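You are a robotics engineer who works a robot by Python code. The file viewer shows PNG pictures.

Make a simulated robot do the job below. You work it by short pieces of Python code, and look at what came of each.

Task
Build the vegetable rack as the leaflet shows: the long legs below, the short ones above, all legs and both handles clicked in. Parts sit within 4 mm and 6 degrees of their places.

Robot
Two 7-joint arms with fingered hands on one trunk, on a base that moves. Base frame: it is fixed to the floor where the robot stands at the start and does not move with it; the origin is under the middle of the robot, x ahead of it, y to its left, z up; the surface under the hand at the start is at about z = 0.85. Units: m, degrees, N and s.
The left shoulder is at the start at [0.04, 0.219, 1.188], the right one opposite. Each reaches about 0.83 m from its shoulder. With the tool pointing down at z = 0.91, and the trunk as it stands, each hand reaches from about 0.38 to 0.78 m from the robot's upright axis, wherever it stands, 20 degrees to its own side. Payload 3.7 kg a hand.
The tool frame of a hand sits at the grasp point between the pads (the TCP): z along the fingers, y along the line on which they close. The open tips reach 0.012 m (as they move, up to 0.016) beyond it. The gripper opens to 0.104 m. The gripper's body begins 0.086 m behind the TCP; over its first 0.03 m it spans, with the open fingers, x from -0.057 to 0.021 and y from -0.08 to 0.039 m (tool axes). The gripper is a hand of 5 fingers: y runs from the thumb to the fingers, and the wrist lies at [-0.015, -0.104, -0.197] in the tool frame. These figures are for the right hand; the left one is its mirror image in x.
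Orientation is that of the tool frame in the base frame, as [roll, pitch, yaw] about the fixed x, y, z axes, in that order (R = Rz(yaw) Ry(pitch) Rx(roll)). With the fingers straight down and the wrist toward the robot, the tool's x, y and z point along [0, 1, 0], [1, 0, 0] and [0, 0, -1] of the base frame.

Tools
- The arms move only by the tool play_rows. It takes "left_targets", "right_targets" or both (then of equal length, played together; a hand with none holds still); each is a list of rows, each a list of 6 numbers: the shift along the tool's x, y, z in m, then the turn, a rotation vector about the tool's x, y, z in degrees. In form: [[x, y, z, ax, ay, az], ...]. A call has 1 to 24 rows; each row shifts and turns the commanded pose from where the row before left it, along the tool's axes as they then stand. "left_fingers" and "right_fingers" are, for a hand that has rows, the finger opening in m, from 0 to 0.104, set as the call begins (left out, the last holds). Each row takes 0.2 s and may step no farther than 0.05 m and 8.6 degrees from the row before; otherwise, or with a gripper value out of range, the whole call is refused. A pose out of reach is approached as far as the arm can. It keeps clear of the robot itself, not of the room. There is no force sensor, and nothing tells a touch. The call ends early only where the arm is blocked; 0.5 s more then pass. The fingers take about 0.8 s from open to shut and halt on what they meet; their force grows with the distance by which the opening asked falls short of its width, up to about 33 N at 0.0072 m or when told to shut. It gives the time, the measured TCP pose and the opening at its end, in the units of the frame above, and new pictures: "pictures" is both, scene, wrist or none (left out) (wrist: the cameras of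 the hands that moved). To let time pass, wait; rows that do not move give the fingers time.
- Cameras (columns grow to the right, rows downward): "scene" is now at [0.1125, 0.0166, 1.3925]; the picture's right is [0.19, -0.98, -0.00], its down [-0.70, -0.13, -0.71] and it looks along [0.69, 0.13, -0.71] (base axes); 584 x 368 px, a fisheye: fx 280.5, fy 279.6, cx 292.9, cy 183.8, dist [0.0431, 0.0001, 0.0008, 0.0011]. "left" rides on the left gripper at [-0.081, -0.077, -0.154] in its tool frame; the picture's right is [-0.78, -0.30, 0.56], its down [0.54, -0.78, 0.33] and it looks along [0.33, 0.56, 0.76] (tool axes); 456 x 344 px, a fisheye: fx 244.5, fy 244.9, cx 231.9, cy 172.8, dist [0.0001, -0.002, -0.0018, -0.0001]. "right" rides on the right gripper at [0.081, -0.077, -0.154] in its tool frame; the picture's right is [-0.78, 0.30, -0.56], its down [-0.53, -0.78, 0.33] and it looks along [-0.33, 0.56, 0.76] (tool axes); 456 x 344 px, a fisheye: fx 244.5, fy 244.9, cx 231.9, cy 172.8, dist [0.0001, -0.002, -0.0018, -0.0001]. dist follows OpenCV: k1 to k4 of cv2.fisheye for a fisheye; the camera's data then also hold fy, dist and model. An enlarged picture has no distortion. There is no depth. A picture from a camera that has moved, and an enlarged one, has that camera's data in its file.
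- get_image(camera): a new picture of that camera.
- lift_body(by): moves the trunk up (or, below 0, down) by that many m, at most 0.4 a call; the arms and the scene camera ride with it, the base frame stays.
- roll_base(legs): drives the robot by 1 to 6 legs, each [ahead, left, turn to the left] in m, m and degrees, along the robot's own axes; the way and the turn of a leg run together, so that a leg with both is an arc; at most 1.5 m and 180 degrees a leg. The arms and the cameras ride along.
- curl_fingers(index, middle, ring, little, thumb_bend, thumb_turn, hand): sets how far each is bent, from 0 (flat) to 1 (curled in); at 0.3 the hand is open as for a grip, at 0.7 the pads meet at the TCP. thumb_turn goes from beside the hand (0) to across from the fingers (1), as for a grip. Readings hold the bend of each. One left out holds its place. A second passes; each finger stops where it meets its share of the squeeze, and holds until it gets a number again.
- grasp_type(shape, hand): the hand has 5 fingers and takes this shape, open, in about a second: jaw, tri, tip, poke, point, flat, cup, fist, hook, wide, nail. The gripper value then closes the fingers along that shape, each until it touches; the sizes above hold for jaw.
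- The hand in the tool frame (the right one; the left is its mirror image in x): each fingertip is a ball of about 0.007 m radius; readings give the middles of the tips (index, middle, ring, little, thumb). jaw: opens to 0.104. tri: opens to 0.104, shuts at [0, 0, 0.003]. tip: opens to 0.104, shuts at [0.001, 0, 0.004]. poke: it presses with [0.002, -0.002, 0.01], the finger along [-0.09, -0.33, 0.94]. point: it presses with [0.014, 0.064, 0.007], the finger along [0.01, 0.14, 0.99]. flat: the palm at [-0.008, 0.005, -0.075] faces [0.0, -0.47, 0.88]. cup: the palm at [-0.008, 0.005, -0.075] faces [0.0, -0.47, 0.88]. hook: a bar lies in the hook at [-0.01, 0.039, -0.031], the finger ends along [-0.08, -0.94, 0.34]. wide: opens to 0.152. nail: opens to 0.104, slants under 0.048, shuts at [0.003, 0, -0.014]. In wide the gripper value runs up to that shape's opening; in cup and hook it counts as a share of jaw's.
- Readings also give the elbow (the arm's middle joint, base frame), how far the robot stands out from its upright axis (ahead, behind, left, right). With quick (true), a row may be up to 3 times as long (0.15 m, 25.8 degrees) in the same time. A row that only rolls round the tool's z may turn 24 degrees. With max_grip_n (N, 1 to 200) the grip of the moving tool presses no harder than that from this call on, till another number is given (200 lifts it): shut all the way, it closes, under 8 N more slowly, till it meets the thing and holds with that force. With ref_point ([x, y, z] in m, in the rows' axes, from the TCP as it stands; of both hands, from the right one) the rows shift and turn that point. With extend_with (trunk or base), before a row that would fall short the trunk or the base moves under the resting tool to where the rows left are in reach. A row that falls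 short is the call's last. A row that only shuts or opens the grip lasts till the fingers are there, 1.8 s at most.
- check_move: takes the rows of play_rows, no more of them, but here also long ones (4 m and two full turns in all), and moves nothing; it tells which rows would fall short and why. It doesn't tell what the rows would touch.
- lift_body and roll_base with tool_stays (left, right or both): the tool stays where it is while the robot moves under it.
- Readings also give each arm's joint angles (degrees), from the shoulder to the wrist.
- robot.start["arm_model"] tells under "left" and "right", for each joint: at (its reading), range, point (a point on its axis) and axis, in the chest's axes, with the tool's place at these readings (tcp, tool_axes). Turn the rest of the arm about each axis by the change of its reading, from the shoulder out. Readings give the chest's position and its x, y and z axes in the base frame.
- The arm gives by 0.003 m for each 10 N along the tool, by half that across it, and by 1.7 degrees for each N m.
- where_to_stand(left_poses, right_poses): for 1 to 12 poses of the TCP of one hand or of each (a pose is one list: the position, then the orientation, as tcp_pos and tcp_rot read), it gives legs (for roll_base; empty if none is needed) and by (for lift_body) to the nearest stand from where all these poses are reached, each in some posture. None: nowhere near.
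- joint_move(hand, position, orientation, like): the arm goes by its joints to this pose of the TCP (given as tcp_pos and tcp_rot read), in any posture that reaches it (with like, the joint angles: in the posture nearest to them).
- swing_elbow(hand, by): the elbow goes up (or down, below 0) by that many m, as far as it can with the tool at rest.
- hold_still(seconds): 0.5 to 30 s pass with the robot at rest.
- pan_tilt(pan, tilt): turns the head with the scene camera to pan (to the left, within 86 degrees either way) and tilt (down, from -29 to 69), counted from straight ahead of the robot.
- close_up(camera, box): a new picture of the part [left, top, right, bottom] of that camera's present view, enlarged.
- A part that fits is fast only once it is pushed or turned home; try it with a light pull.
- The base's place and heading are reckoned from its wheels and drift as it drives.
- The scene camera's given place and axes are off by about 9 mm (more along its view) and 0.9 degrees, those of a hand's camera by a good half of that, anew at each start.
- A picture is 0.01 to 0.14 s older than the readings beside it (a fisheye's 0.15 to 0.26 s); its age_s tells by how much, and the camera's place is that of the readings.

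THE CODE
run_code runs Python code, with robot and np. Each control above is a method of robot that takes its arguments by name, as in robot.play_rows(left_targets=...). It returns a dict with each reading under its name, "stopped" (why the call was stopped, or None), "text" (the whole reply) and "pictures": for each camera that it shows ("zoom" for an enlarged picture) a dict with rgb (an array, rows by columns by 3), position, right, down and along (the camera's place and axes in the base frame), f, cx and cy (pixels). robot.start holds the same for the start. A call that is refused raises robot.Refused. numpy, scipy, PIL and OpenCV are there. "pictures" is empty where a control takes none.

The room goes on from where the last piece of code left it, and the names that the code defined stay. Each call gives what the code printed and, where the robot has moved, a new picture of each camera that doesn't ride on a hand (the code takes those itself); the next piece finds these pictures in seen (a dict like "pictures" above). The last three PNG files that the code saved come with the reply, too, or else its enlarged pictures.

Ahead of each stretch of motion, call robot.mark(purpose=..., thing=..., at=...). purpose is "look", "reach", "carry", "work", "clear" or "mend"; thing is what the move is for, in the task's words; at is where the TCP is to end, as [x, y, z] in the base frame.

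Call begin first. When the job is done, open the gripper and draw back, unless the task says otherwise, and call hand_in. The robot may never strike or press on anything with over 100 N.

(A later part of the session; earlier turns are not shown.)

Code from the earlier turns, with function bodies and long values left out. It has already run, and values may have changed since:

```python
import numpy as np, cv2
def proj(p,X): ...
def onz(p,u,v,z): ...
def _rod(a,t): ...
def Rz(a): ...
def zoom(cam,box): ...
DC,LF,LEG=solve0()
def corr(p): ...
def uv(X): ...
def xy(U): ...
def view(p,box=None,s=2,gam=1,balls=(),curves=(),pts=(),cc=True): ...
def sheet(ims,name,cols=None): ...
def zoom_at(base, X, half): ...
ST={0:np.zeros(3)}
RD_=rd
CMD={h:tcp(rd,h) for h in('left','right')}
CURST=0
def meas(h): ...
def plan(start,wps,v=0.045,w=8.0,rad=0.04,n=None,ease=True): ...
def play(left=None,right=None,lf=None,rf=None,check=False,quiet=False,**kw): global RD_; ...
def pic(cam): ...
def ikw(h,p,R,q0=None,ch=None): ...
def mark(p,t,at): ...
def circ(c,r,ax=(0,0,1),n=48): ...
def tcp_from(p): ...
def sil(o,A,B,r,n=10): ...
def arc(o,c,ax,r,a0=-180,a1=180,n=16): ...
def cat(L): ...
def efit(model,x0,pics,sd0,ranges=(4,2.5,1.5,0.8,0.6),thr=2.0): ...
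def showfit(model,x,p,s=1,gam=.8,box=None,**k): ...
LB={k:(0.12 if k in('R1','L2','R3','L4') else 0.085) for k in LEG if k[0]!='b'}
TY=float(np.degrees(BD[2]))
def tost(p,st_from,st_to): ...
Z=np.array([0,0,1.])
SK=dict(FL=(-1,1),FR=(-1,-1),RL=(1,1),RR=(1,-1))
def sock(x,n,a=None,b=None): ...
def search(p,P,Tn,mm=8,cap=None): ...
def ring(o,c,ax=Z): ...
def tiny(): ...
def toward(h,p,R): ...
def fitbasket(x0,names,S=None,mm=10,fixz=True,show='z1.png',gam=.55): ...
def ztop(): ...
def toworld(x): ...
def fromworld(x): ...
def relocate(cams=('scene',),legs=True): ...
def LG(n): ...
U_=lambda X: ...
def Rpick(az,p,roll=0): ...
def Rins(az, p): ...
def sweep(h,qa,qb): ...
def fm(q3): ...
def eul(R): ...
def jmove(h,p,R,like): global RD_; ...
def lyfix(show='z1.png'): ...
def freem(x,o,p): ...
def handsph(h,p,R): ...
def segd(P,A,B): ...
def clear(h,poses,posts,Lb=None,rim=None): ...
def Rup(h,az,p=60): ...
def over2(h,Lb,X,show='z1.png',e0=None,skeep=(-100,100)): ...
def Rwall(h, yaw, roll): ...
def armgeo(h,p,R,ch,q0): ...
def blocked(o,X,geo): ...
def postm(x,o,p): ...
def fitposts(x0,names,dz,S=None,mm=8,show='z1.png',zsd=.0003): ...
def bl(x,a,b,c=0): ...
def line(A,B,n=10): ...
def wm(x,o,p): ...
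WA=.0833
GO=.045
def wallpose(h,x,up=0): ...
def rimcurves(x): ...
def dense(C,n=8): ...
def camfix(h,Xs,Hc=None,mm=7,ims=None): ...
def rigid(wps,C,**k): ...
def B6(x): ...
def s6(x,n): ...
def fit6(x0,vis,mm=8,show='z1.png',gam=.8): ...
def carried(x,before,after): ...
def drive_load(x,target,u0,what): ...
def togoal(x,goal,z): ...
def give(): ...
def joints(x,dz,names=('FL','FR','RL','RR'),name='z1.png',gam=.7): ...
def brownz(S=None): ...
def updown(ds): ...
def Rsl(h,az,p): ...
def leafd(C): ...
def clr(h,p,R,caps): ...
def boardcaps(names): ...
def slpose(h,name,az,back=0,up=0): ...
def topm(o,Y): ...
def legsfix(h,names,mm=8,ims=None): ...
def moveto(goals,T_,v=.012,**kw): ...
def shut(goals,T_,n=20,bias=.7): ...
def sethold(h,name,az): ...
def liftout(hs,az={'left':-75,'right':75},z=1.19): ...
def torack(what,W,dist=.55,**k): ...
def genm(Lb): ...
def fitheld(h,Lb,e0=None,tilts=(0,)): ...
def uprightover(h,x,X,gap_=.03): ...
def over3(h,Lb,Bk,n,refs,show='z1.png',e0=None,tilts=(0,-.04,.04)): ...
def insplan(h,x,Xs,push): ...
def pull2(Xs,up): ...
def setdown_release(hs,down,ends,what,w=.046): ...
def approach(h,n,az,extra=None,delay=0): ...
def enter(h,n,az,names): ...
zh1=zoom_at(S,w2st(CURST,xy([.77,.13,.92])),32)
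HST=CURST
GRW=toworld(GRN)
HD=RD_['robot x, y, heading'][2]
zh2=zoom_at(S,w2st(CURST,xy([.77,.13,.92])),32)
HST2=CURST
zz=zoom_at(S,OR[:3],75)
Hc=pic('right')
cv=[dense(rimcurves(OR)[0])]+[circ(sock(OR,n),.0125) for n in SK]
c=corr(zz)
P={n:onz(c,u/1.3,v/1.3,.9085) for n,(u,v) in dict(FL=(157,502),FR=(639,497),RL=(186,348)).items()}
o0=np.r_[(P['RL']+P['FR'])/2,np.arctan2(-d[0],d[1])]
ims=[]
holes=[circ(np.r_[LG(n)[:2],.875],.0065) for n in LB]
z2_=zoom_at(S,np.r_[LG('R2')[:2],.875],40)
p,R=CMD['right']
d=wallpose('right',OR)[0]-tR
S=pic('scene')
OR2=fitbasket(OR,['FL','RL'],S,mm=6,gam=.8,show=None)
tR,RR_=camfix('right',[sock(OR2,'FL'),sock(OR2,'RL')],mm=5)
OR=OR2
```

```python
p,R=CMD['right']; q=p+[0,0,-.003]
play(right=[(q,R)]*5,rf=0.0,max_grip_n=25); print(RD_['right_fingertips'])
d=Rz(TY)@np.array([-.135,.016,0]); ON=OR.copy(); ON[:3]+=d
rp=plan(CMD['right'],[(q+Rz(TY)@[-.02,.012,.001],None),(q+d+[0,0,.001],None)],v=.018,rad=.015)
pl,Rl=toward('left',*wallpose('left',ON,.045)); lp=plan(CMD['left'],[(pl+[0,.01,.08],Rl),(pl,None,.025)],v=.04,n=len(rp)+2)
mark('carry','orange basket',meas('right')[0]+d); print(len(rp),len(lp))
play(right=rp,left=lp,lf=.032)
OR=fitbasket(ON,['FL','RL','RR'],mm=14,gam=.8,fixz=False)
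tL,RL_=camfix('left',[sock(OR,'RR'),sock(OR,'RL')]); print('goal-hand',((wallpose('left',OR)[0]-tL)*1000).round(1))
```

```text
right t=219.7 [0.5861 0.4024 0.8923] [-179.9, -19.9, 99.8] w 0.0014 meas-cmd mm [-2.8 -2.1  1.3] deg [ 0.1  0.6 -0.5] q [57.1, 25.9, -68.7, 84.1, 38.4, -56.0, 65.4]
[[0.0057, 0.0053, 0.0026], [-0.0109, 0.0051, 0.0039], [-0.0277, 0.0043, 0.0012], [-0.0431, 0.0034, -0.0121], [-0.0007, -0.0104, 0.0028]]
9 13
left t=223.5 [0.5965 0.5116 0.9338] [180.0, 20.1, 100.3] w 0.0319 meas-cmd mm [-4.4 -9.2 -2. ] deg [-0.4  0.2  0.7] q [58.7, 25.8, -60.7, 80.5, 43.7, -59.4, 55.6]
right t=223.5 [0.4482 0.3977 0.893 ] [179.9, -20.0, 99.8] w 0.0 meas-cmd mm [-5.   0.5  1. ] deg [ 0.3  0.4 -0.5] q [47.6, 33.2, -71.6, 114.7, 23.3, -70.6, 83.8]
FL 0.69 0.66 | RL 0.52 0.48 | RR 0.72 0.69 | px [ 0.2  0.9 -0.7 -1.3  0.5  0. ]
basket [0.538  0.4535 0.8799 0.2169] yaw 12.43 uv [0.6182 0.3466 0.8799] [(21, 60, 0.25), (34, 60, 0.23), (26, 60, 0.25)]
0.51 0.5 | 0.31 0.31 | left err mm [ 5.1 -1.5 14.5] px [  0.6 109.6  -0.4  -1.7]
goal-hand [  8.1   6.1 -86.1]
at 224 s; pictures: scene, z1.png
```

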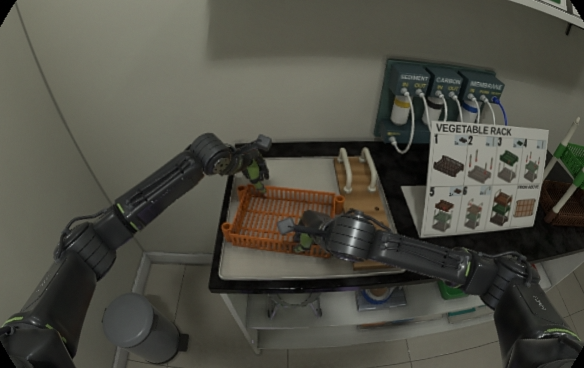

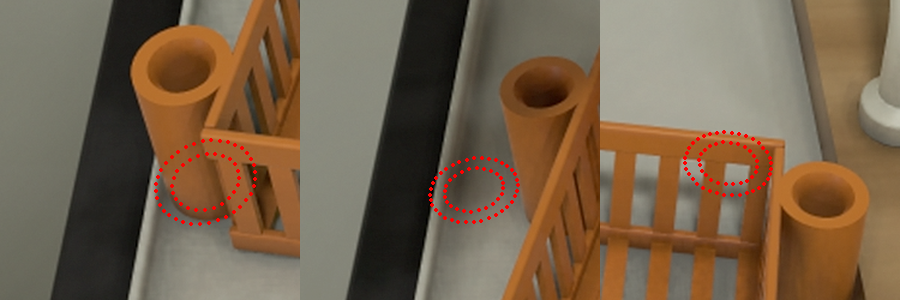

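```python
S=pic('scene'); zz=zoom_at(S,ON[:3],72)
best=None
for yaw in np.arange(-12,1,1.5):
    x=ON.copy(); hp=bl(ON,-WA,-GO); x[3]+=np.radians(yaw); x[:3]=hp+Rz(yaw)@(ON[:3]-hp); c=corr(zz); P,Tn=cat([ring(c['position'],sock(x,n)) for n in('FL','RL','RR')]); s,a,b=search(zz,P,Tn,12)
    if best is None or a>best[0]: x[:3]=onz(c,*(proj(c,x[:3])[0]+s),x[2]); best=(a,yaw,x)
print(best); OR=fitbasket(best[2],['FL','RL','RR'],S,mm=6,gam=.8,show=None)
O6=fit6(OR,dict(scene=['FL','RL','RR'],left=['RR','RL'],right=['FL','RL']),mm=7,show=None)
for n in SK: print(n,U_(s6(O6,n)))
cv=[dense(rimcurves(OR)[0])]+[circ(sock(OR,n),.0125) for n in SK]
sheet([view(zz,None,1.2,.8,curves=cv),view(pic('right'),None,1.5,.8,curves=cv)],'z1.png'); print(RD_['right_fingertips'])
```

```text
(np.float64(1.8630769866004462), np.float64(-9.0), array([0.5278, 0.4438, 0.9086, 0.0181]))
FL 1.95 1.05 | RL 1.77 1.15 | RR 1.97 1.16 | px [ 0.4  0.3 -0.1 -0.5 -0.3  0.3]
basket [0.5276 0.4435 0.9089 0.0163] yaw 0.94 uv [0.606  0.3389 0.9089] [(59, 60, 0.12), (44, 60, 0.21), (58, 60, 0.09)]
sFL 1.9/1.1 sRL 1.8/1.0 sRR 2.0/1.1 lRR 1.8/0.8 lRL 0.1/0.1 rFL 2.0/0.8 rRL 1.7/1.0 
 px [ 0.1  0.  -0.  -0.  -0.1  0.   0.1 -0.   0.  -0.1 -0.   0.1]
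 basket [0.5275 0.4435 0.909 ] yaw 0.99 roll -0.05 pitch 0.24 cam err [-1.  -1.6  1.   0.6  0.  -0.3] sd [0.3 0.2 0.5] [0.14 0.15 0.18]
FL [0.5655 0.4788 0.9091]
FR [0.5189 0.222  0.9094]
RL [0.693  0.4557 0.9086]
RR [0.6464 0.1989 0.9088]
[[0.0027, 0.005, 0.0034], [-0.0099, 0.0044, 0.0037], [-0.0284, 0.0011, -0.0011], [-0.0422, 0.003, -0.0137], [-0.0004, -0.0082, 0.0016]]
at 224 s; pictures: z1.png
```

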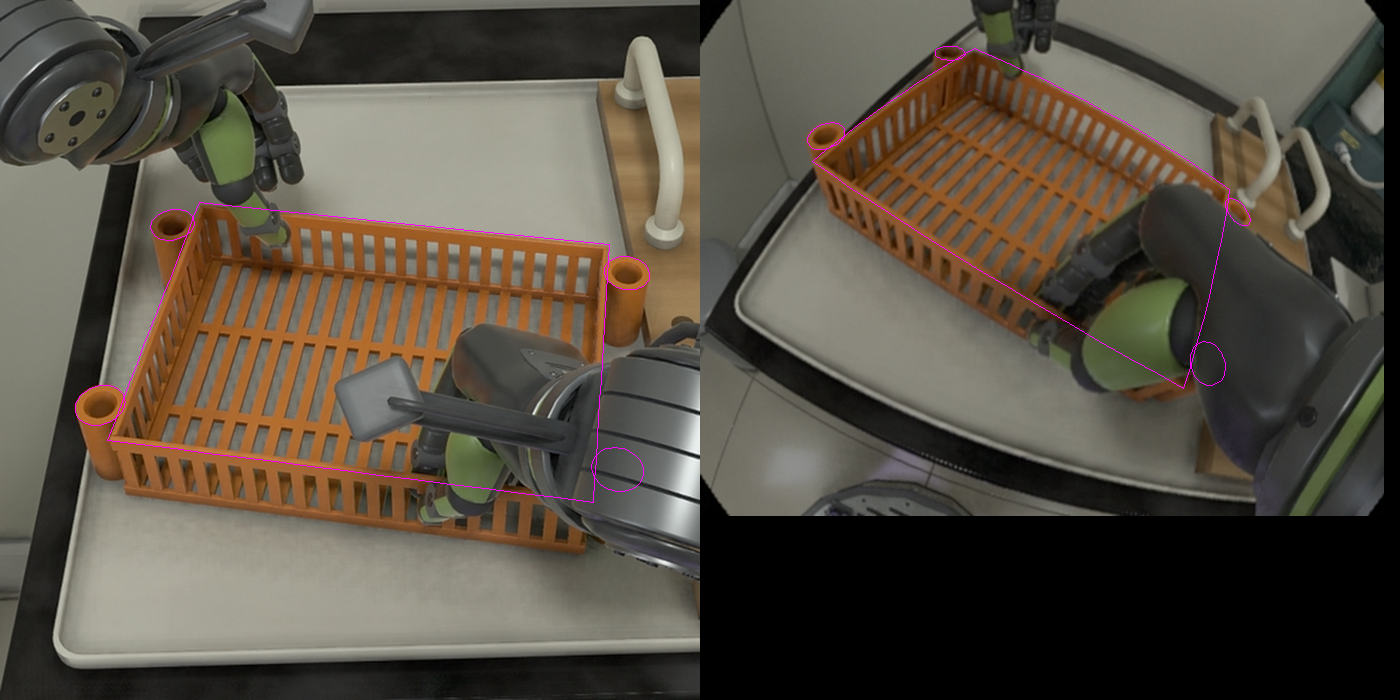

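```python
OR=O6[:4].copy(); t,Rc=tcp_from(pic('left')); t=t+[-.001,-.0016,.001]; g,Rg=wallpose('left',OR); p,R=CMD['left']; d=g-t; R2=Rg@Rc.T@R
mark('reach','orange basket',g)
play(left=plan(CMD['left'],[(p+np.r_[d[:2],-.002],R2,.015),(p+d,None,.012)],rad=.008,w=4))
tL,RL_=camfix('left',[sock(OR,'RR'),sock(OR,'FR')],mm=6); print('goal-hand',((g-tL)*1000).round(1))
sheet([view(zoom_at(pic('left'),tL,55),None,.9,.7)],'z1.png')
```

```text
left t=225.4 [0.6117 0.4908 0.8921] [179.8, 20.1, 90.5] w 0.0319 meas-cmd mm [ -3.7 -10.8  -0.2] deg [-0.5 -0.   0.3] q [58.7, 21.0, -63.4, 67.9, 52.7, -49.6, 38.8]
1.68 0.79 | 0.99 0.99 | left err mm [13.9 -5.  17.4] px [ -1.7 121.9   0.7  -1. ]
goal-hand [-15.8   3.6 -17.8]
at 225 s; pictures: scene, z1.png
```

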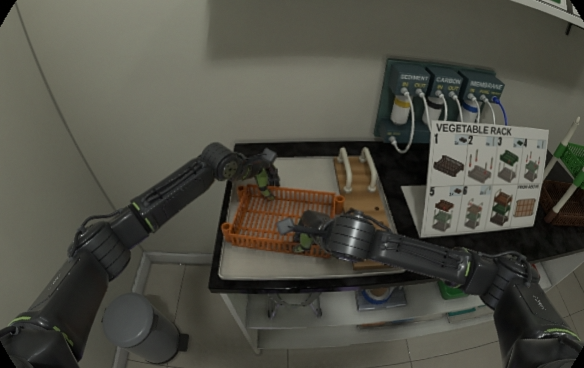

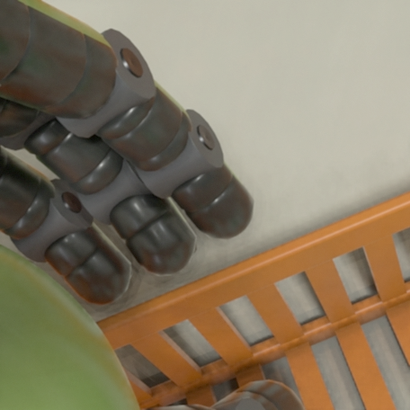

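```python
tL,RL_=camfix('left',[sock(OR,'RR')],mm=6); d=g-tL; print('goal-hand',(d*1000).round(1))
assert np.linalg.norm(d)<.006
p,R=CMD['left']; play(left=[(p+d*.6,R)]*5,lf=0.0,max_grip_n=25); print(RD_['left_fingertips'],RD_['right_fingertips'])
C0=OR[:3].copy(); mark('carry','orange basket',meas('right')[0]+[0,0,.36])
play(**rigid([(C0+[0,0,.02],None,.008),(C0+Rz(TY)@[0,.01,.07],None,.02)],C0)); print(RD_['left_fingertips'],RD_['right_fingertips'])
O6=fit6(np.r_[C0+Rz(TY)@[0,.01,.07],OR[3]],dict(scene=['FL','RL','RR'],left=['RR'],right=['FL','RL']),mm=12)
```

```text
1.65 0.77 | left err mm [-0.9 -1.8  1.4] px [ 0. -0.]
goal-hand [-1.   0.4 -1.8]
left t=227.0 [0.6118 0.4927 0.889 ] [179.8, 20.0, 90.5] w 0.0003 meas-cmd mm [-3.  -9.2 -2.2] deg [-0.4 -0.   0.3] q [58.5, 21.1, -63.4, 67.9, 52.6, -49.4, 38.8]
[[-0.0055, 0.0055, 0.0041], [0.011, 0.0065, 0.004], [0.0284, 0.0053, -0.0001], [0.0428, 0.0034, -0.0114], [0.0002, -0.008, 0.0033]] [[0.0058, 0.0051, 0.0051], [-0.0099, 0.0044, 0.0037], [-0.0284, 0.0011, -0.0011], [-0.0422, 0.003, -0.0137], [0.0008, -0.0088, 0.0025]]
left t=228.6 [0.6088 0.5049 0.96  ] [-179.9, 19.9, 90.4] w 0.0003 meas-cmd mm [-4.3 -6.8 -1.2] deg [-0.3  0.3  0.1] q [63.5, 24.2, -60.6, 74.4, 55.7, -58.1, 39.9]
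right t=228.6 [0.4457 0.404  0.9643] [-179.9, -19.9, 99.9] w 0.0 meas-cmd mm [-5.8 -3.   2.3] deg [ 0.1  0.6 -0.4] q [55.0, 31.6, -67.6, 119.8, 31.8, -80.5, 83.7]
[[-0.0067, 0.0057, 0.0047], [0.0104, 0.0051, 0.0024], [0.0278, 0.005, -0.0001], [0.0421, 0.0028, -0.0116], [-0.0015, -0.0069, 0.002]] [[0.0062, 0.0045, 0.0029], [-0.0107, 0.0041, 0.0028], [-0.0284, 0.0011, -0.0011], [-0.0422, 0.003, -0.0137], [0.0008, -0.0088, 0.0025]]
sFL 2.1/1.1 sRL 1.7/0.9 sRR 1.9/1.1 lRR 1.5/0.8 rFL 1.9/0.9 rRL 1.9/1.0 
 px [-0.  -0.1 -0.1 -0.   0.1 -0.   0.   0.1  0.3  0.1 -0.4  0.1]
 basket [0.5248 0.4515 0.9737] yaw 2.31 roll -0.03 pitch 0.35 cam err [-2.1 -0.1 -0.8 -1.  -1.  -5.6] sd [0.3 0.2 0.4] [0.13 0.13 0.16]
at 229 s; pictures: scene, z1.png
```

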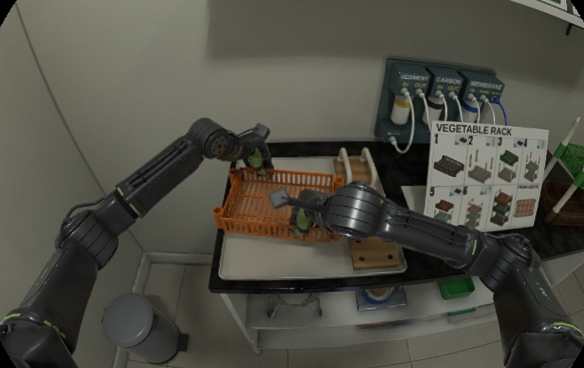

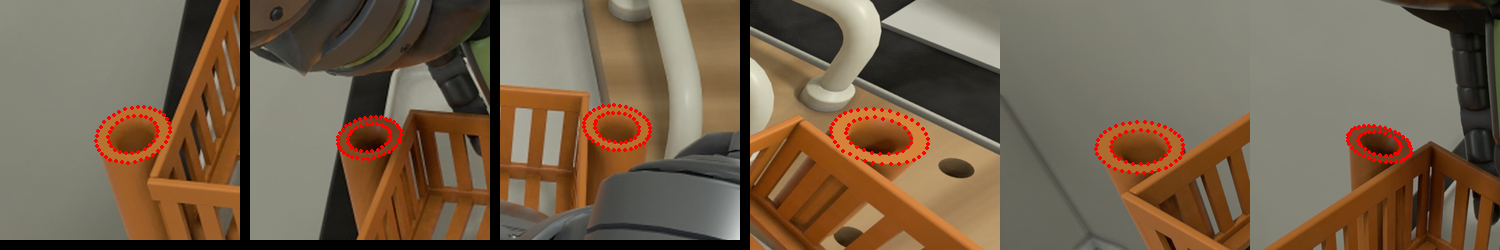

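```python
C0=O6[:3].copy(); Qlev=Rz(np.degrees(O6[3]))@B6(O6)[1].T; g=np.r_[C0[:2]+(Rz(HD)@[-.015,0,0])[:2],1.272]
ps=rigid([(g,Qlev)],C0,v=.042); play(**ps,check=True); play(**ps); print(RD_['left_fingertips'],RD_['right_fingertips'],RD_['stands out'])
O6=fit6(np.r_[g,O6[3],0,0],dict(scene=['FL','RL','FR','RR'],left=['RR'],right=['FL','RL']),mm=12)
for h in CMD:
    C,r_=handsph(h,*meas(h)); Uc=np.array([U_(c) for c in C]); print(h,'front-most u above 1.40:',(Uc[:,0]+r_)[Uc[:,2]+r_>1.40].max().round(3),'top',(Uc[:,2]+r_).max().round(3))
```

```text
9 rows: every row is in reach
left fingertips at the last pose, as now bent (base frame): [[0.601, 0.494, 1.257], [0.601, 0.511, 1.252], [0.601, 0.528, 1.249], [0.599, 0.546, 1.256], [0.589, 0.5, 1.257]]
right fingertips at the last pose, as now bent (base frame): [[0.439, 0.41, 1.26], [0.441, 0.394, 1.254], [0.441, 0.376, 1.252], [0.445, 0.359, 1.259], [0.427, 0.402, 1.259]]
left t=230.9 [0.5967 0.5016 1.2584] [179.9, 20.0, 90.4] w 0.0003 meas-cmd mm [-1.7 -7.6 -1.7] deg [-0.4  0.4  0.2] q [94.3, 18.6, -51.8, 66.5, 69.0, -86.5, 39.3]
right t=230.9 [0.4335 0.4024 1.2605] [179.5, -19.9, 100.0] w 0.0 meas-cmd mm [-3.3 -2.1  0.7] deg [ 0.2  0.4 -0.5] q [98.1, 25.7, -56.1, 110.5, 73.1, -100.9, 85.5]
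[[-0.0063, 0.0043, 0.0039], [0.0107, 0.0049, 0.0031], [0.0267, 0.0042, -0.0002], [0.0409, 0.0035, -0.0131], [-0.0013, -0.007, 0.003]] [[0.006, 0.0045, 0.0042], [-0.0104, 0.0041, 0.0036], [-0.0277, 0.0016, 0.0003], [-0.0422, 0.003, -0.0137], [0.0004, -0.0077, 0.0025]] [0.67, 0.291, 0.385, 0.414]
sFL 2.0/1.0 sRL 1.9/1.2 sFR 1.7/0.8 sRR 0.9/0.9 lRR 1.3/0.9 rFL 1.6/1.1 rRL 1.8/0.9 
 px [ 0.  -0.1  0.   0.1 -0.  -0.   0.1  0.   0.2  0.3 -0.3 -0.2]
 basket [0.5129 0.45   1.2754] yaw 3.18 roll 1.32 pitch 0.59 cam err [-2.5 -1.5  0.4 -1.5 -0.  -2.9] sd [0.2 0.1 0.1] [0.06 0.04 0.06]
left front-most u above 1.40: 0.669 top 1.529
right front-most u above 1.40: 0.473 top 1.53
at 231 s; pictures: scene, z1.png
```

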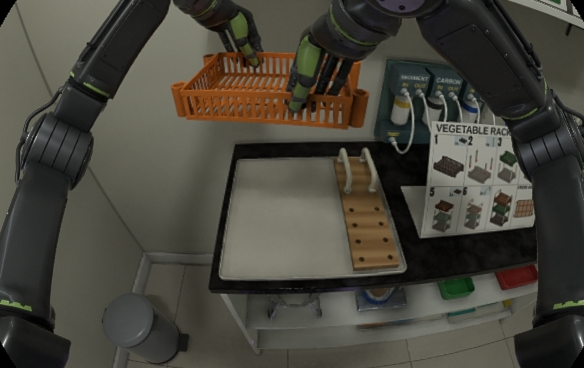

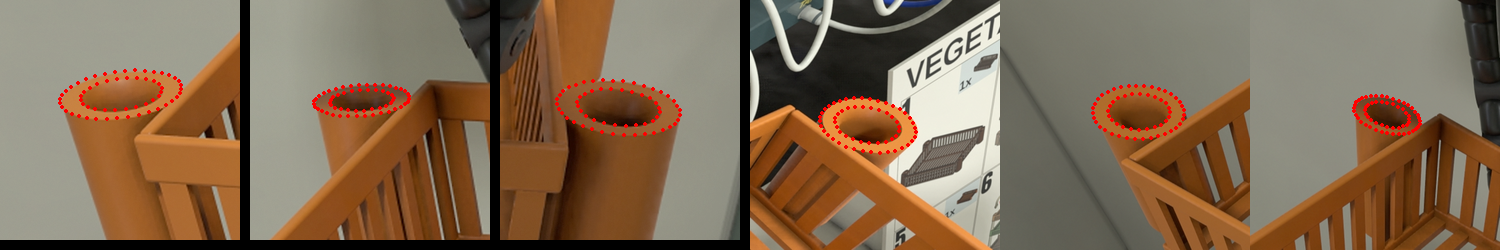

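```python
O6=drive_load(O6,GRW,0.062,'orange basket'); HD=RD_['robot x, y, heading'][2]
S=relocate(legs=False)
O6=fit6(O6,dict(scene=['FL','RL','FR'],left=['RR'],right=['FL','RL']),mm=10,show='z2.png')
GRN=fitposts(fromworld(GRW),['FL','FR'],.085,S,mm=10); print(RD_['left_fingertips'],RD_['right_fingertips'])
```

```text
to [ 0.062  -0.6601] turn -1.0921238421206678
legs [[ 0.029 -0.998 -1.092]] odo [0.2078, -0.6592, 10.3] chest [0.2128, -0.658, 1.2293] [0.9836, 0.1802, -0.0037] t 236.7
scene leaflet matches [(358, 6.1)]
station 11 [-0.0041  0.0085] -1.4681126256039205 rms 0.28
sFL 1.8/1.0 sRL 1.7/1.1 sFR 1.8/0.8 lRR 2.0/0.9 rFL 1.9/0.9 rRL 1.8/1.0 
 px [-0.  -0.   0.1  0.  -0.  -0.   0.   0.   0.2  0.1 -0.3 -0.1]
 basket [ 0.7239 -0.5429  1.2757] yaw 3.60 roll 1.44 pitch 0.84 cam err [-1.2 -0.4 -0.1 -0.8  1.7 -1. ] sd [0.2 0.1 0.1] [0.06 0.04 0.06]
FL 2.33 1.36 | FR 2.03 1.15 | px [ 0.1  0.1 -0.1  0. ]
posts [ 0.7248 -0.5391  1.0718  0.0374] yaw 2.14 uv [ 0.6024 -0.6616  1.0718] [(45, 46, 0.06), (46, 46, 0.11)]
[[-0.0063, 0.0043, 0.0039], [0.0105, 0.0039, 0.0043], [0.0267, 0.0042, -0.0002], [0.0415, 0.0038, -0.0132], [-0.001, -0.0077, 0.0025]] [[0.006, 0.0045, 0.0042], [-0.0104, 0.0041, 0.0036], [-0.0283, 0.0019, -0.0011], [-0.0422, 0.003, -0.0137], [0.0004, -0.0077, 0.0025]]
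at 237 s; pictures: scene, z2.png, z1.png
```

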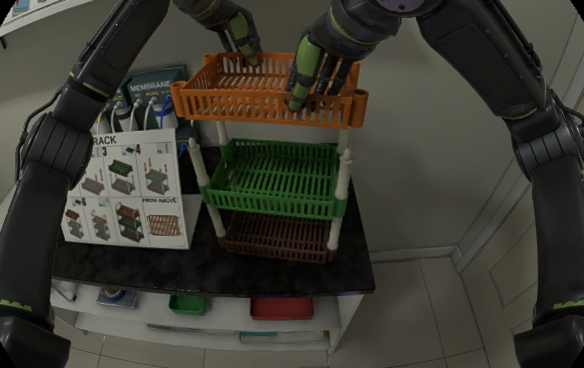

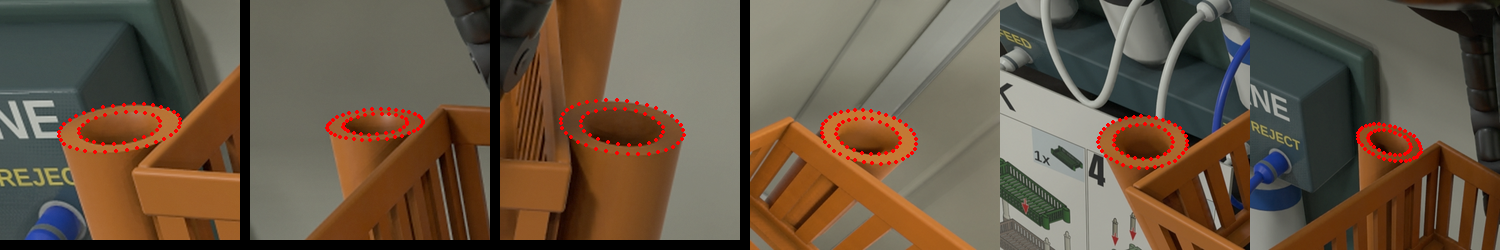

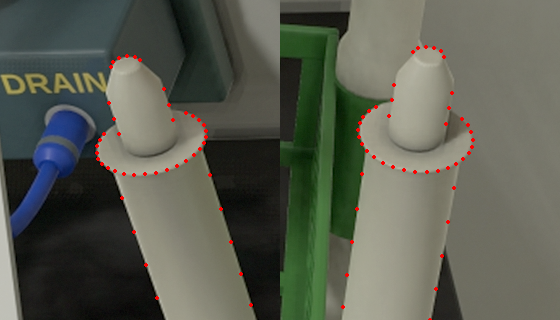

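```python
g,Q,C0=togoal(O6,GRN,1.240); mark('carry','orange basket',meas('right')[0]+g-C0-[0,0,.033])
play(**rigid([(g,Q)],C0,v=.01,n=5))
O6=fit6(np.r_[g,GRN[3],0,0],dict(scene=['FL','RL','FR'],left=['RR'],right=['FL','RL']),mm=8,show=None)
S=pic('scene'); GRN=fitposts(GRN,['FL','FR'],.085,S,mm=4)
for n in SK: print(n,((s6(O6,n)-sock(GRN,n)-[0,0,.135])*1000).round(1))
```

```text
left t=238.2 [ 0.8103 -0.4905  1.2211] [178.8, 21.3, 88.8] w 0.0003 meas-cmd mm [-0.9 -9.2 -2.9] deg [-0.3  0.5  0.1] q [88.6, 21.1, -51.1, 71.1, 68.5, -82.7, 38.8]
right t=238.2 [ 0.6463 -0.5858  1.2235] [178.6, -18.6, 99.3] w 0.0 meas-cmd mm [-3.9 -2.9 -0.2] deg [ 0.4 -0.  -0.3] q [94.9, 25.4, -59.3, 114.6, 68.2, -100.3, 88.9]
sFL 1.9/1.0 sRL 1.8/1.1 sFR 1.8/0.8 lRR 1.9/0.8 rFL 1.9/0.8 rRL 1.8/0.9 
 px [ 0.2  0.1 -0.3 -0.2 -0.  -0.   0.1  0.1 -0.4 -0.7  0.3  1. ]
 basket [ 0.7248 -0.5398  1.24  ] yaw 2.01 roll 0.10 pitch 0.04 cam err [-2.2 -0.7 -0.2 -1.8  0.7 -2.6] sd [0.2 0.1 0.2] [0.07 0.05 0.07]
FL 1.99 1.36 | FR 2.02 1.22 | px [ 0.3  0.2 -0.3 -0. ]
posts [ 0.7248 -0.5408  1.0721  0.0355] yaw 2.03 uv [ 0.6021 -0.6633  1.0721] [(41, 46, 0.07), (46, 46, 0.1)]
FL [ 0.1  1.1 33.2]
FR [-0.   1.1 32.7]
RL [ 0.1  1.  33.1]
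RR [-0.   1.  32.6]
at 238 s; pictures: scene, z1.png
```

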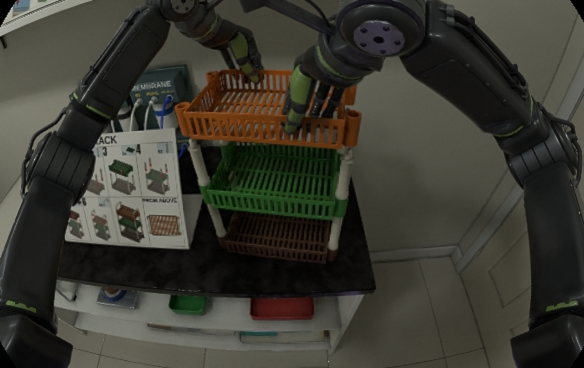

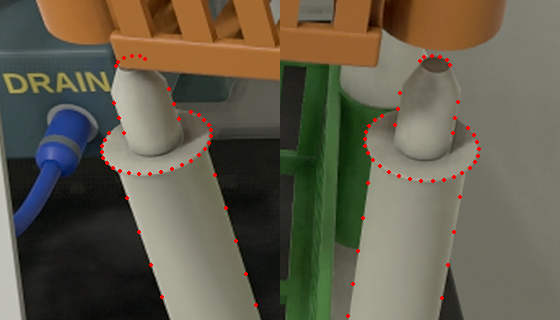

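```python
g,Q,C0=togoal(O6,GRN,1.207); e0={h:meas(h)[0]-CMD[h][0] for h in CMD}
mark('work','orange basket',meas('right')[0]+g-C0)
play(**rigid([(g+[0,0,.026],Q,.005),(g,None,.005),(g-[0,0,.003],None,.002)],C0,rad=.003)); give()
O6=fit6(np.r_[g,GRN[3],0,0],dict(scene=['FL','RL','FR'],left=['RR'],right=['FL','RL']),mm=8,show=None)
for n in SK: print(n,((s6(O6,n)-sock(GRN,n)-[0,0,.135])*1000).round(1))
joints(GRN,.09,('FL','FR'))
```

```text
left t=240.3 [ 0.8086 -0.4914  1.1884] [178.5, 21.4, 88.6] w 0.0003 meas-cmd mm [-2.6 -9.1  0.4] deg [-0.3  0.3 -0.1] q [84.2, 22.6, -51.6, 75.0, 66.6, -80.0, 40.0]
right t=240.3 [ 0.6464 -0.5894  1.1903] [178.3, -18.7, 99.4] w 0.0 meas-cmd mm [-3.8 -5.4  2.6] deg [ 0.6 -0.2 -0.3] q [90.7, 27.1, -61.3, 118.3, 64.5, -98.2, 90.1]
give {'left': [-1.7, 0.1, 3.3], 'right': [0.1, -2.5, 2.8]}
sFL 1.9/1.0 sRL 1.8/1.0 sFR 1.8/0.8 lRR 2.0/0.9 rFL 2.0/0.9 rRL 1.8/0.9 
 px [ 0.2 -0.  -0.1  0.  -0.1 -0.   0.1  0.1 -0.2 -0.   0.1  0.1]
 basket [ 0.7237 -0.5409  1.2076] yaw 2.05 roll -0.05 pitch -0.02 cam err [-2.5 -1.3  0.3 -2.   0.5  0.1] sd [0.3 0.1 0.2] [0.07 0.06 0.07]
FL [-1.2 -0.1  0.4]
FR [-1.1 -0.1  0.7]
RL [-1.2 -0.1  0.5]
RR [-1.1 -0.1  0.7]
at 240 s; pictures: scene, z1.png
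```

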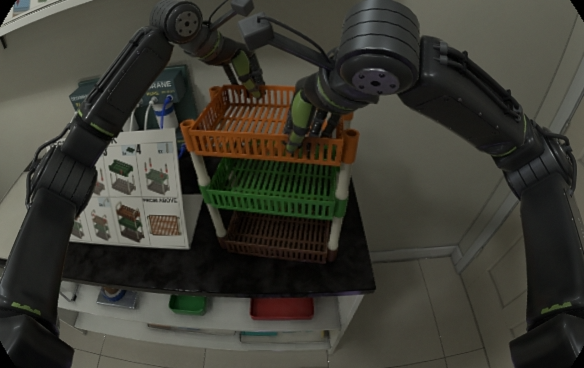

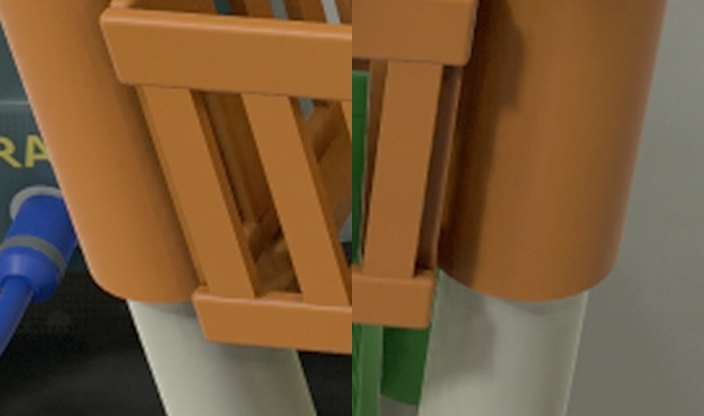

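```python
hp=[tost(zh1,HST,0),tost(zh2,HST2,0)]
def handlepts(o,C,R,H,rt=.007,rc=.02,parts='all',peg=False):
    """C: middle between the two feet at the collars' underside; R: x along the bar, z up"""
    ex,ez=R[:,0],R[:,2]; L=[sil(o,C+H*ez-(.065-rc)*ex,C+H*ez+(.065-rc)*ex,rt,10)]
    for s in(-1,1):
        B=C+s*.065*ex
        if parts=='all' or s in parts:
            L+=[sil(o,B+.014*ez,B+(H-rc)*ez,rt,4),arc(o,B,ez,.0116,-85,85,12),arc(o,B+.007*ez,ez,.0116,-125,125,12)]
            if peg: L+=[arc(o,B-.0155*ez,ez,.003,-50,50,4)]
    return cat(L)
def hm(x,o,p): return cat([handlepts(o,np.r_[x[3*k:3*k+2],x[6]],Rz(np.degrees(x[3*k+2])),x[7],x[8]) for k in(0,1)])
best=None
for H in(.055,.062,.069,.076):
    x0=np.r_[xy([.768,.164,0])[:2],np.radians(TY),xy([.768,.094,0])[:2],np.radians(TY),.875,H,.007]
    x,info=efit(hm,x0,hp,[.003,.003,.02]*2+[.001,.005,.001],ranges=(4,2.5,1.5,.8,.6),thr=.6); sc=sum(i[0] for i in info); print(H,sc,x[7:],info)
    if best is None or sc>best[0]: best=(sc,x)
xh=best[1]; print(xh,uv(np.r_[xh[:2],0]),uv(np.r_[xh[3:5],0]),np.degrees(xh[[2,5]]))
sheet([showfit(hm,xh,p,1.2,.8) for p in hp],'z1.png')
```

```text
0.055 262 [0.0544 0.007 ] [(121, 168, 0.19), (141, 168, 0.12)]
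0.062 265 [0.0544 0.007 ] [(122, 168, 0.2), (143, 168, 0.12)]
0.069 263 [0.0544 0.007 ] [(121, 168, 0.2), (142, 168, 0.12)]
0.076 211 [0.0667 0.0069] [(97, 168, 0.23), (114, 168, 0.15)]
[0.732  0.2923 0.1698 0.7438 0.2234 0.1706 0.8754 0.0544 0.007 ] [0.7712 0.1629 0.    ] [0.771 0.093 0.   ] [9.7305 9.7773]
at 240 s; pictures: z1.png
```

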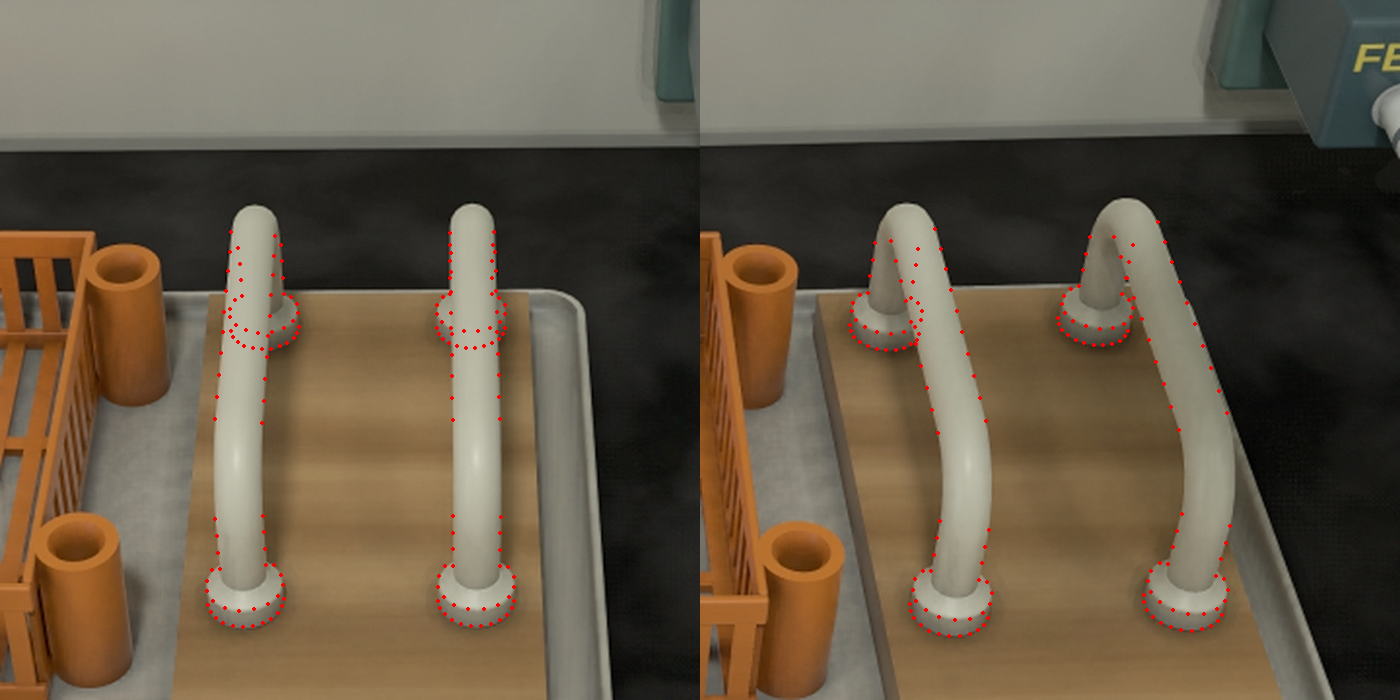

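```python
print({k:v for k,v in RD_.items() if k not in('text','pictures')})
tiny()
```

```text
{'stopped': None, 'clock': 240.3, 'left_tcp_pos': [0.8086, -0.4914, 1.1884], 'left_tcp_rot': [178.5, 21.4, 88.6], 'left_gripper_width': 0.0003, 'left_shape': 'jaw', 'left_bend': [0.7, 0.71, 0.71, 0.72, 0.7, 1.0], 'left_fingertips': [[-0.0067, 0.0055, 0.0034], [0.0104, 0.0051, 0.0042], [0.0267, 0.0042, -0.0002], [0.0415, 0.0038, -0.0132], [-0.0012, -0.0076, 0.0031]], 'left_joint angles': [84.2, 22.6, -51.6, 75.0, 66.6, -80.0, 40.0], 'left_elbow': [0.4839, -0.2769, 1.2113], 'right_tcp_pos': [0.6464, -0.5894, 1.1903], 'right_tcp_rot': [178.3, -18.7, 99.4], 'right_gripper_width': 0.0, 'right_shape': 'jaw', 'right_bend': [0.71, 0.71, 0.72, 0.72, 0.69, 1.0], 'right_fingertips': [[0.0063, 0.004, 0.0039], [-0.0112, 0.0041, 0.0034], [-0.0283, 0.0019, -0.0011], [-0.0422, 0.003, -0.0137], [0.0004, -0.0077, 0.0025]], 'right_joint angles': [90.7, 27.1, -61.3, 118.3, 64.5, -98.2, 90.1], 'right_elbow': [0.5996, -0.9444, 1.2419], "left joints allow a turn about the tool's z of": [70.0, -80.0], "right joints allow a turn about the tool's z of": [130.0, -230.0], 'trunk travel left (down, up)': [-0.467, 0.004], 'robot x, y, heading': [0.2079, -0.6592, 10.3], 'stands out': [0.671, 0.291, 0.407, 0.42], 'chest position': [0.2124, -0.6579, 1.2301], 'chest axes': [[0.9836, 0.1803, -0.003], [-0.1803, 0.9836, -0.0003], [0.0029, 0.0008, 1.0]], 'head pan, tilt': [0.1, 45.1]}
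at 240 s; pictures: z0.png
```

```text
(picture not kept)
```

```python
print(xh, O6, GRN, GRW, ST[CURST], DC)
S=pic('scene'); from PIL import Image
Image.fromarray(S['rgb']).resize((1168,736),Image.LANCZOS).save('s.png')
```

```text
[0.732  0.2923 0.1698 0.7438 0.2234 0.1706 0.8754 0.0544 0.007 ] [ 0.7237 -0.5409  1.2076  0.0357 -0.001  -0.0003] [ 0.7248 -0.5408  1.0721  0.0355] [ 0.7053 -0.5486  1.0718  0.0113] [-0.0041  0.0085 -0.0256] {'scene': (array([ 0.0113,  0.0029, -0.0103]), array([ 0.011 , -0.0033,  0.0115])), 'left': (array([0.0025, 0.0022, 0.0089]), array([ 0.0049,  0.0022, -0.0054])), 'right': (array([-0.0021, -0.0003, -0.0013]), array([-0.0118, -0.0074, -0.0043]))}
at 240 s; pictures: s.png
```

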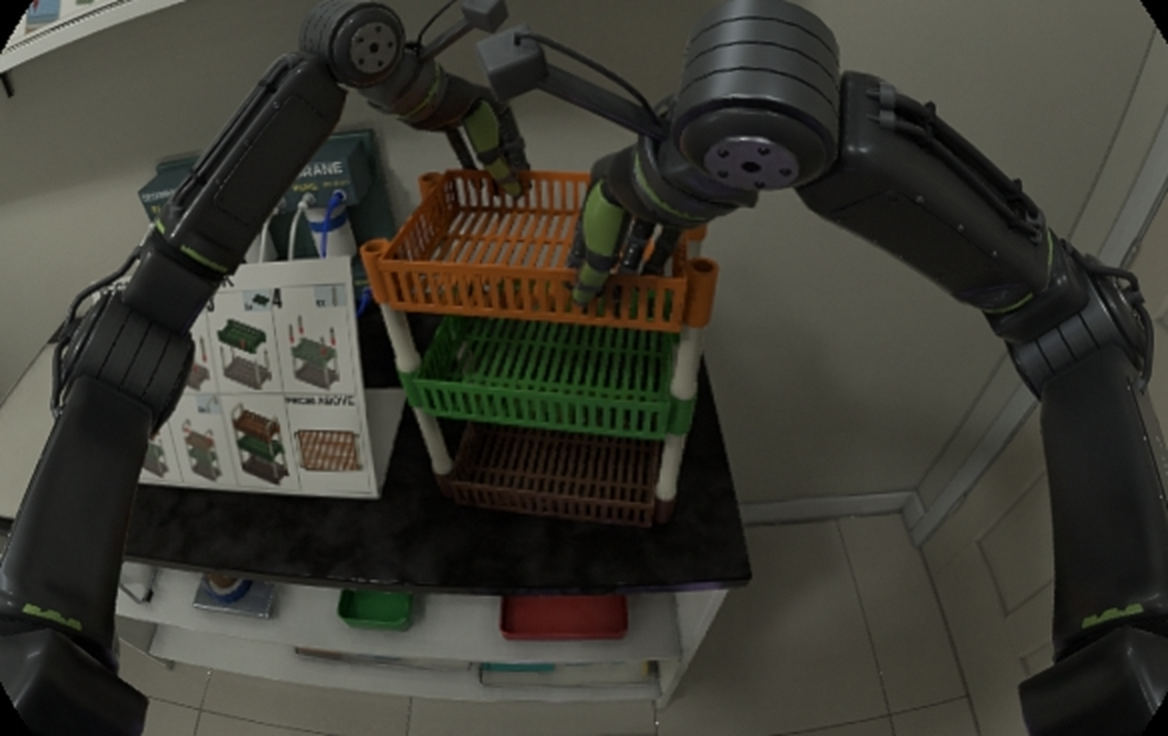

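```python
O7=fitbasket(np.r_[O6[:2],1.2072,O6[3]],['FL','FR','RL'],S=S,show=None); ORW=toworld(O7); print(ORW,uv(ORW[:3]))
am=robot.start['arm_model']; print(robot.start['chest position'], {k:v for k,v in am['left'].items()} if isinstance(am['left'],dict) else am['left'])
def Rbar(sg,p,az=0,roll=0):
    """sg=+1: fingers on the left (y=+v); sg=-1: fingers on the right"""
    F=Rz(az)@[1,0,0]; y=sg*(Rz(az)@[0,1,0]); z=np.cos(np.radians(p))*F-np.sin(np.radians(p))*Z; return _rod(F,np.radians(roll))@np.c_[np.cross(y,z),y,z]
for cz in(1.23,1.13):
  ch=(np.array([.0045,0,cz]),np.eye(3))
  for h,s in(('left',1),('right',-1)):
    for sg in(1,-1):
        for p in(90,75):
            q0=np.array(RD_[h+'_joint angles']); R=Rbar(sg,p)
            a=ikw(h,np.array([.55,s*.13,1.262]),R,q0,ch); b=ikw(h,np.array([.685,s*.035,.93]),R,a[0],ch)
            print(cz,h,'thumb out' if sg*s<0 else 'thumb in',p,'\n   rack',a,'\n   board',b)
tiny()
```

```text
FL 1.91 1.01 | FR 1.75 0.74 | RL 1.79 1.05 | px [ 0.6  0.3 -0.4  0.2 -0.3 -0.3]
basket [ 0.7241 -0.5408  1.2073  0.0369] yaw 2.11 uv [ 0.6014 -0.6631  1.2073] [(60, 60, 0.06), (54, 60, 0.09), (58, 60, 0.09)]
[ 0.7059 -0.5506  1.2073  0.0113] [ 0.6014 -0.6631  1.2073]
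[0.0037, 0.0002, 1.1879] {'at': [78.2, 42.15, -61.7, 104.92, 54.97, -90.83, 53.47], 'range': [[-66.0, 170.0], [-23.0, 147.0], [-147.0, 147.0], [2.0, 144.0], [-164.0, 164.0], [-115.0, 115.0], [-172.0, 172.0]], 'point': [[0.0369, 0.151, 0.0006], [0.0369, 0.2195, 0.0006], [0.106, 0.2833, -0.0136], [0.2807, 0.4193, -0.04], [0.3418, 0.3536, -0.0063], [0.4343, 0.1937, 0.0678], [0.4676, 0.1936, 0.024]], 'axis': [[0.0, -1.0, 0.0003], [0.202, 0.0003, 0.9794], [-0.7261, -0.671, 0.15], [0.1337, -0.3518, -0.9265], [-0.4648, 0.8034, -0.3721], [-0.6399, -0.5953, -0.4859], [-0.6051, 0.0006, 0.7961]], 'slides': [False, False, False, False, False, False, False], 'tcp': [0.5396, 0.1785, -0.129], 'tool_axes': [[0.0003, 1.0, -0.0005], [1.0, -0.0003, 0.0041], [0.0041, -0.0005, -1.0]]}
1.23 left thumb in 90 
   rack (array([ 131.,   -5., -135.,   46.,  118., -112.,  117.]), np.float64(0.2), np.float64(0.1), 3, array([0.29, 0.18, 1.43])) 
   board (array([ 78., -13., -79.,  22.,  41., -96., 124.]), np.float64(56.1), np.float64(10.2), 10, array([0.34, 0.13, 1.17]))
1.23 left thumb in 75 
   rack (array([ 136.,    4., -127.,   67.,  109., -103.,  137.]), np.float64(0.0), np.float64(0.0), 12, array([0.27, 0.22, 1.45])) 
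   board (array([ 78., -15., -91.,  22.,  45., -89., 135.]), np.float64(29.9), np.float64(5.4), 8, array([0.34, 0.12, 1.17]))
1.23 left thumb out 90 
   rack (array([110.,  25., -81.,  49., 126., -95., -55.]), np.float64(0.0), np.float64(0.0), 20, array([0.32, 0.33, 1.34])) 
   board (array([ 79.,  -5., -72.,   5., 108., -72., -89.]), np.float64(42.1), np.float64(5.0), 3, array([0.35, 0.17, 1.18]))
1.23 left thumb out 75 
   rack (array([106.,  34., -74.,  70., 115., -84., -52.]), np.float64(0.0), np.float64(0.0), 31, array([0.3 , 0.38, 1.31])) 
   board (array([ 77.,  -3., -63.,  10.,  97., -63., -94.]), np.float64(5.6), np.float64(1.3), 8, array([0.35, 0.18, 1.17]))
1.23 right thumb out 90 
   rack (array([110.,  25., -81.,  49., 126., -95., -55.]), np.float64(0.0), np.float64(0.0), 20, array([ 0.32, -0.33,  1.34])) 
   board (array([ 79.,  -5., -72.,   5., 109., -72., -89.]), np.float64(42.2), np.float64(5.0), 3, array([ 0.35, -0.17,  1.18]))
1.23 right thumb out 75 
   rack (array([106.,  34., -74.,  70., 115., -84., -52.]), np.float64(0.0), np.float64(0.0), 31, array([ 0.3 , -0.38,  1.31])) 
   board (array([ 78.,  -3., -63.,  10.,  98., -63., -94.]), np.float64(5.6), np.float64(1.3), 8, array([ 0.35, -0.18,  1.17]))
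1.23 right thumb in 90 
   rack (array([ 131.,   -4., -135.,   46.,  118., -112.,  117.]), np.float64(0.2), np.float64(0.1), 3, array([ 0.29, -0.18,  1.43])) 
   board (array([ 80., -20., -80.,   5.,  41., -90., 118.]), np.float64(61.5), np.float64(8.6), 3, array([ 0.33, -0.09,  1.18]))
1.23 right thumb in 75 
   rack (array([ 136.,    4., -127.,   67.,  108., -103.,  137.]), np.float64(0.0), np.float64(0.0), 12, array([ 0.27, -0.22,  1.45])) 
   board (array([ 78., -15., -91.,  22.,  45., -89., 135.]), np.float64(29.7), np.float64(5.4), 8, array([ 0.34, -0.12,  1.17]))
1.13 left thumb in 90 
   rack (array([ 123.,  -20., -144.,    5.,  114., -112.,   84.]), np.float64(60.7), np.float64(15.8), 3, array([0.3 , 0.1 , 1.28])) 
   board (array([ 89., -20., -66.,   5.,  30., -98., 113.]), np.float64(62.8), np.float64(7.6), 3, array([0.33, 0.09, 1.13]))
1.13 left thumb in 75 
   rack (array([ 140.,   -4., -131.,   45.,  112., -111.,  119.]), np.float64(0.0), np.float64(0.0), 4, array([0.25, 0.18, 1.37])) 
   board (array([ 87., -17., -84.,  20.,  44., -97., 129.]), np.float64(21.3), np.float64(4.6), 6, array([0.34, 0.11, 1.12]))
1.13 left thumb out 90 
   rack (array([ 122.,    6.,  -92.,    9.,  134., -112.,  -67.]), np.float64(3.8), np.float64(1.0), 3, array([0.31, 0.23, 1.3 ])) 
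   board (array([ 88.,  -5., -74.,   5., 111., -80., -83.]), np.float64(34.3), np.float64(4.7), 3, array([0.36, 0.17, 1.13]))
1.13 left thumb out 75 
   rack (array([121.,  24., -80.,  48., 123., -93., -57.]), np.float64(0.0), np.float64(0.0), 22, array([0.3 , 0.33, 1.29])) 
   board (array([ 87.,  -4., -60.,   8.,  95., -72., -89.]), np.float64(0.5), np.float64(0.1), 6, array([0.36, 0.18, 1.13]))
1.13 right thumb out 90 
   rack (array([ 122.,    4.,  -93.,    5.,  135., -112.,  -68.]), np.float64(2.8), np.float64(2.4), 3, array([ 0.31, -0.22,  1.3 ])) 
   board (array([ 87.,   3., -76.,  22., 111., -75., -75.]), np.float64(33.8), np.float64(6.1), 20, array([ 0.36, -0.22,  1.12]))
1.13 right thumb out 75 
   rack (array([121.,  24., -80.,  48., 123., -93., -58.]), np.float64(0.0), np.float64(0.0), 22, array([ 0.3 , -0.33,  1.29])) 
   board (array([ 87.,  -4., -60.,   8.,  95., -73., -89.]), np.float64(0.5), np.float64(0.1), 6, array([ 0.36, -0.18,  1.13]))
1.13 right thumb in 90 
   rack (array([ 123.,  -20., -144.,    5.,  113., -112.,   84.]), np.float64(61.0), np.float64(15.8), 3, array([ 0.3 , -0.1 ,  1.28])) 
   board (array([ 89., -20., -67.,   5.,  31., -98., 113.]), np.float64(62.2), np.float64(7.6), 3, array([ 0.33, -0.09,  1.13]))
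1.13 right thumb in 75 
   rack (array([ 140.,   -4., -131.,   45.,  112., -111.,  119.]), np.float64(0.0), np.float64(0.0), 4, array([ 0.25, -0.18,  1.37])) 
   board (array([ 87., -17., -84.,  20.,  44., -97., 129.]), np.float64(21.1), np.float64(4.5), 6, array([ 0.34, -0.11,  1.12]))
at 240 s; pictures: z0.png
```

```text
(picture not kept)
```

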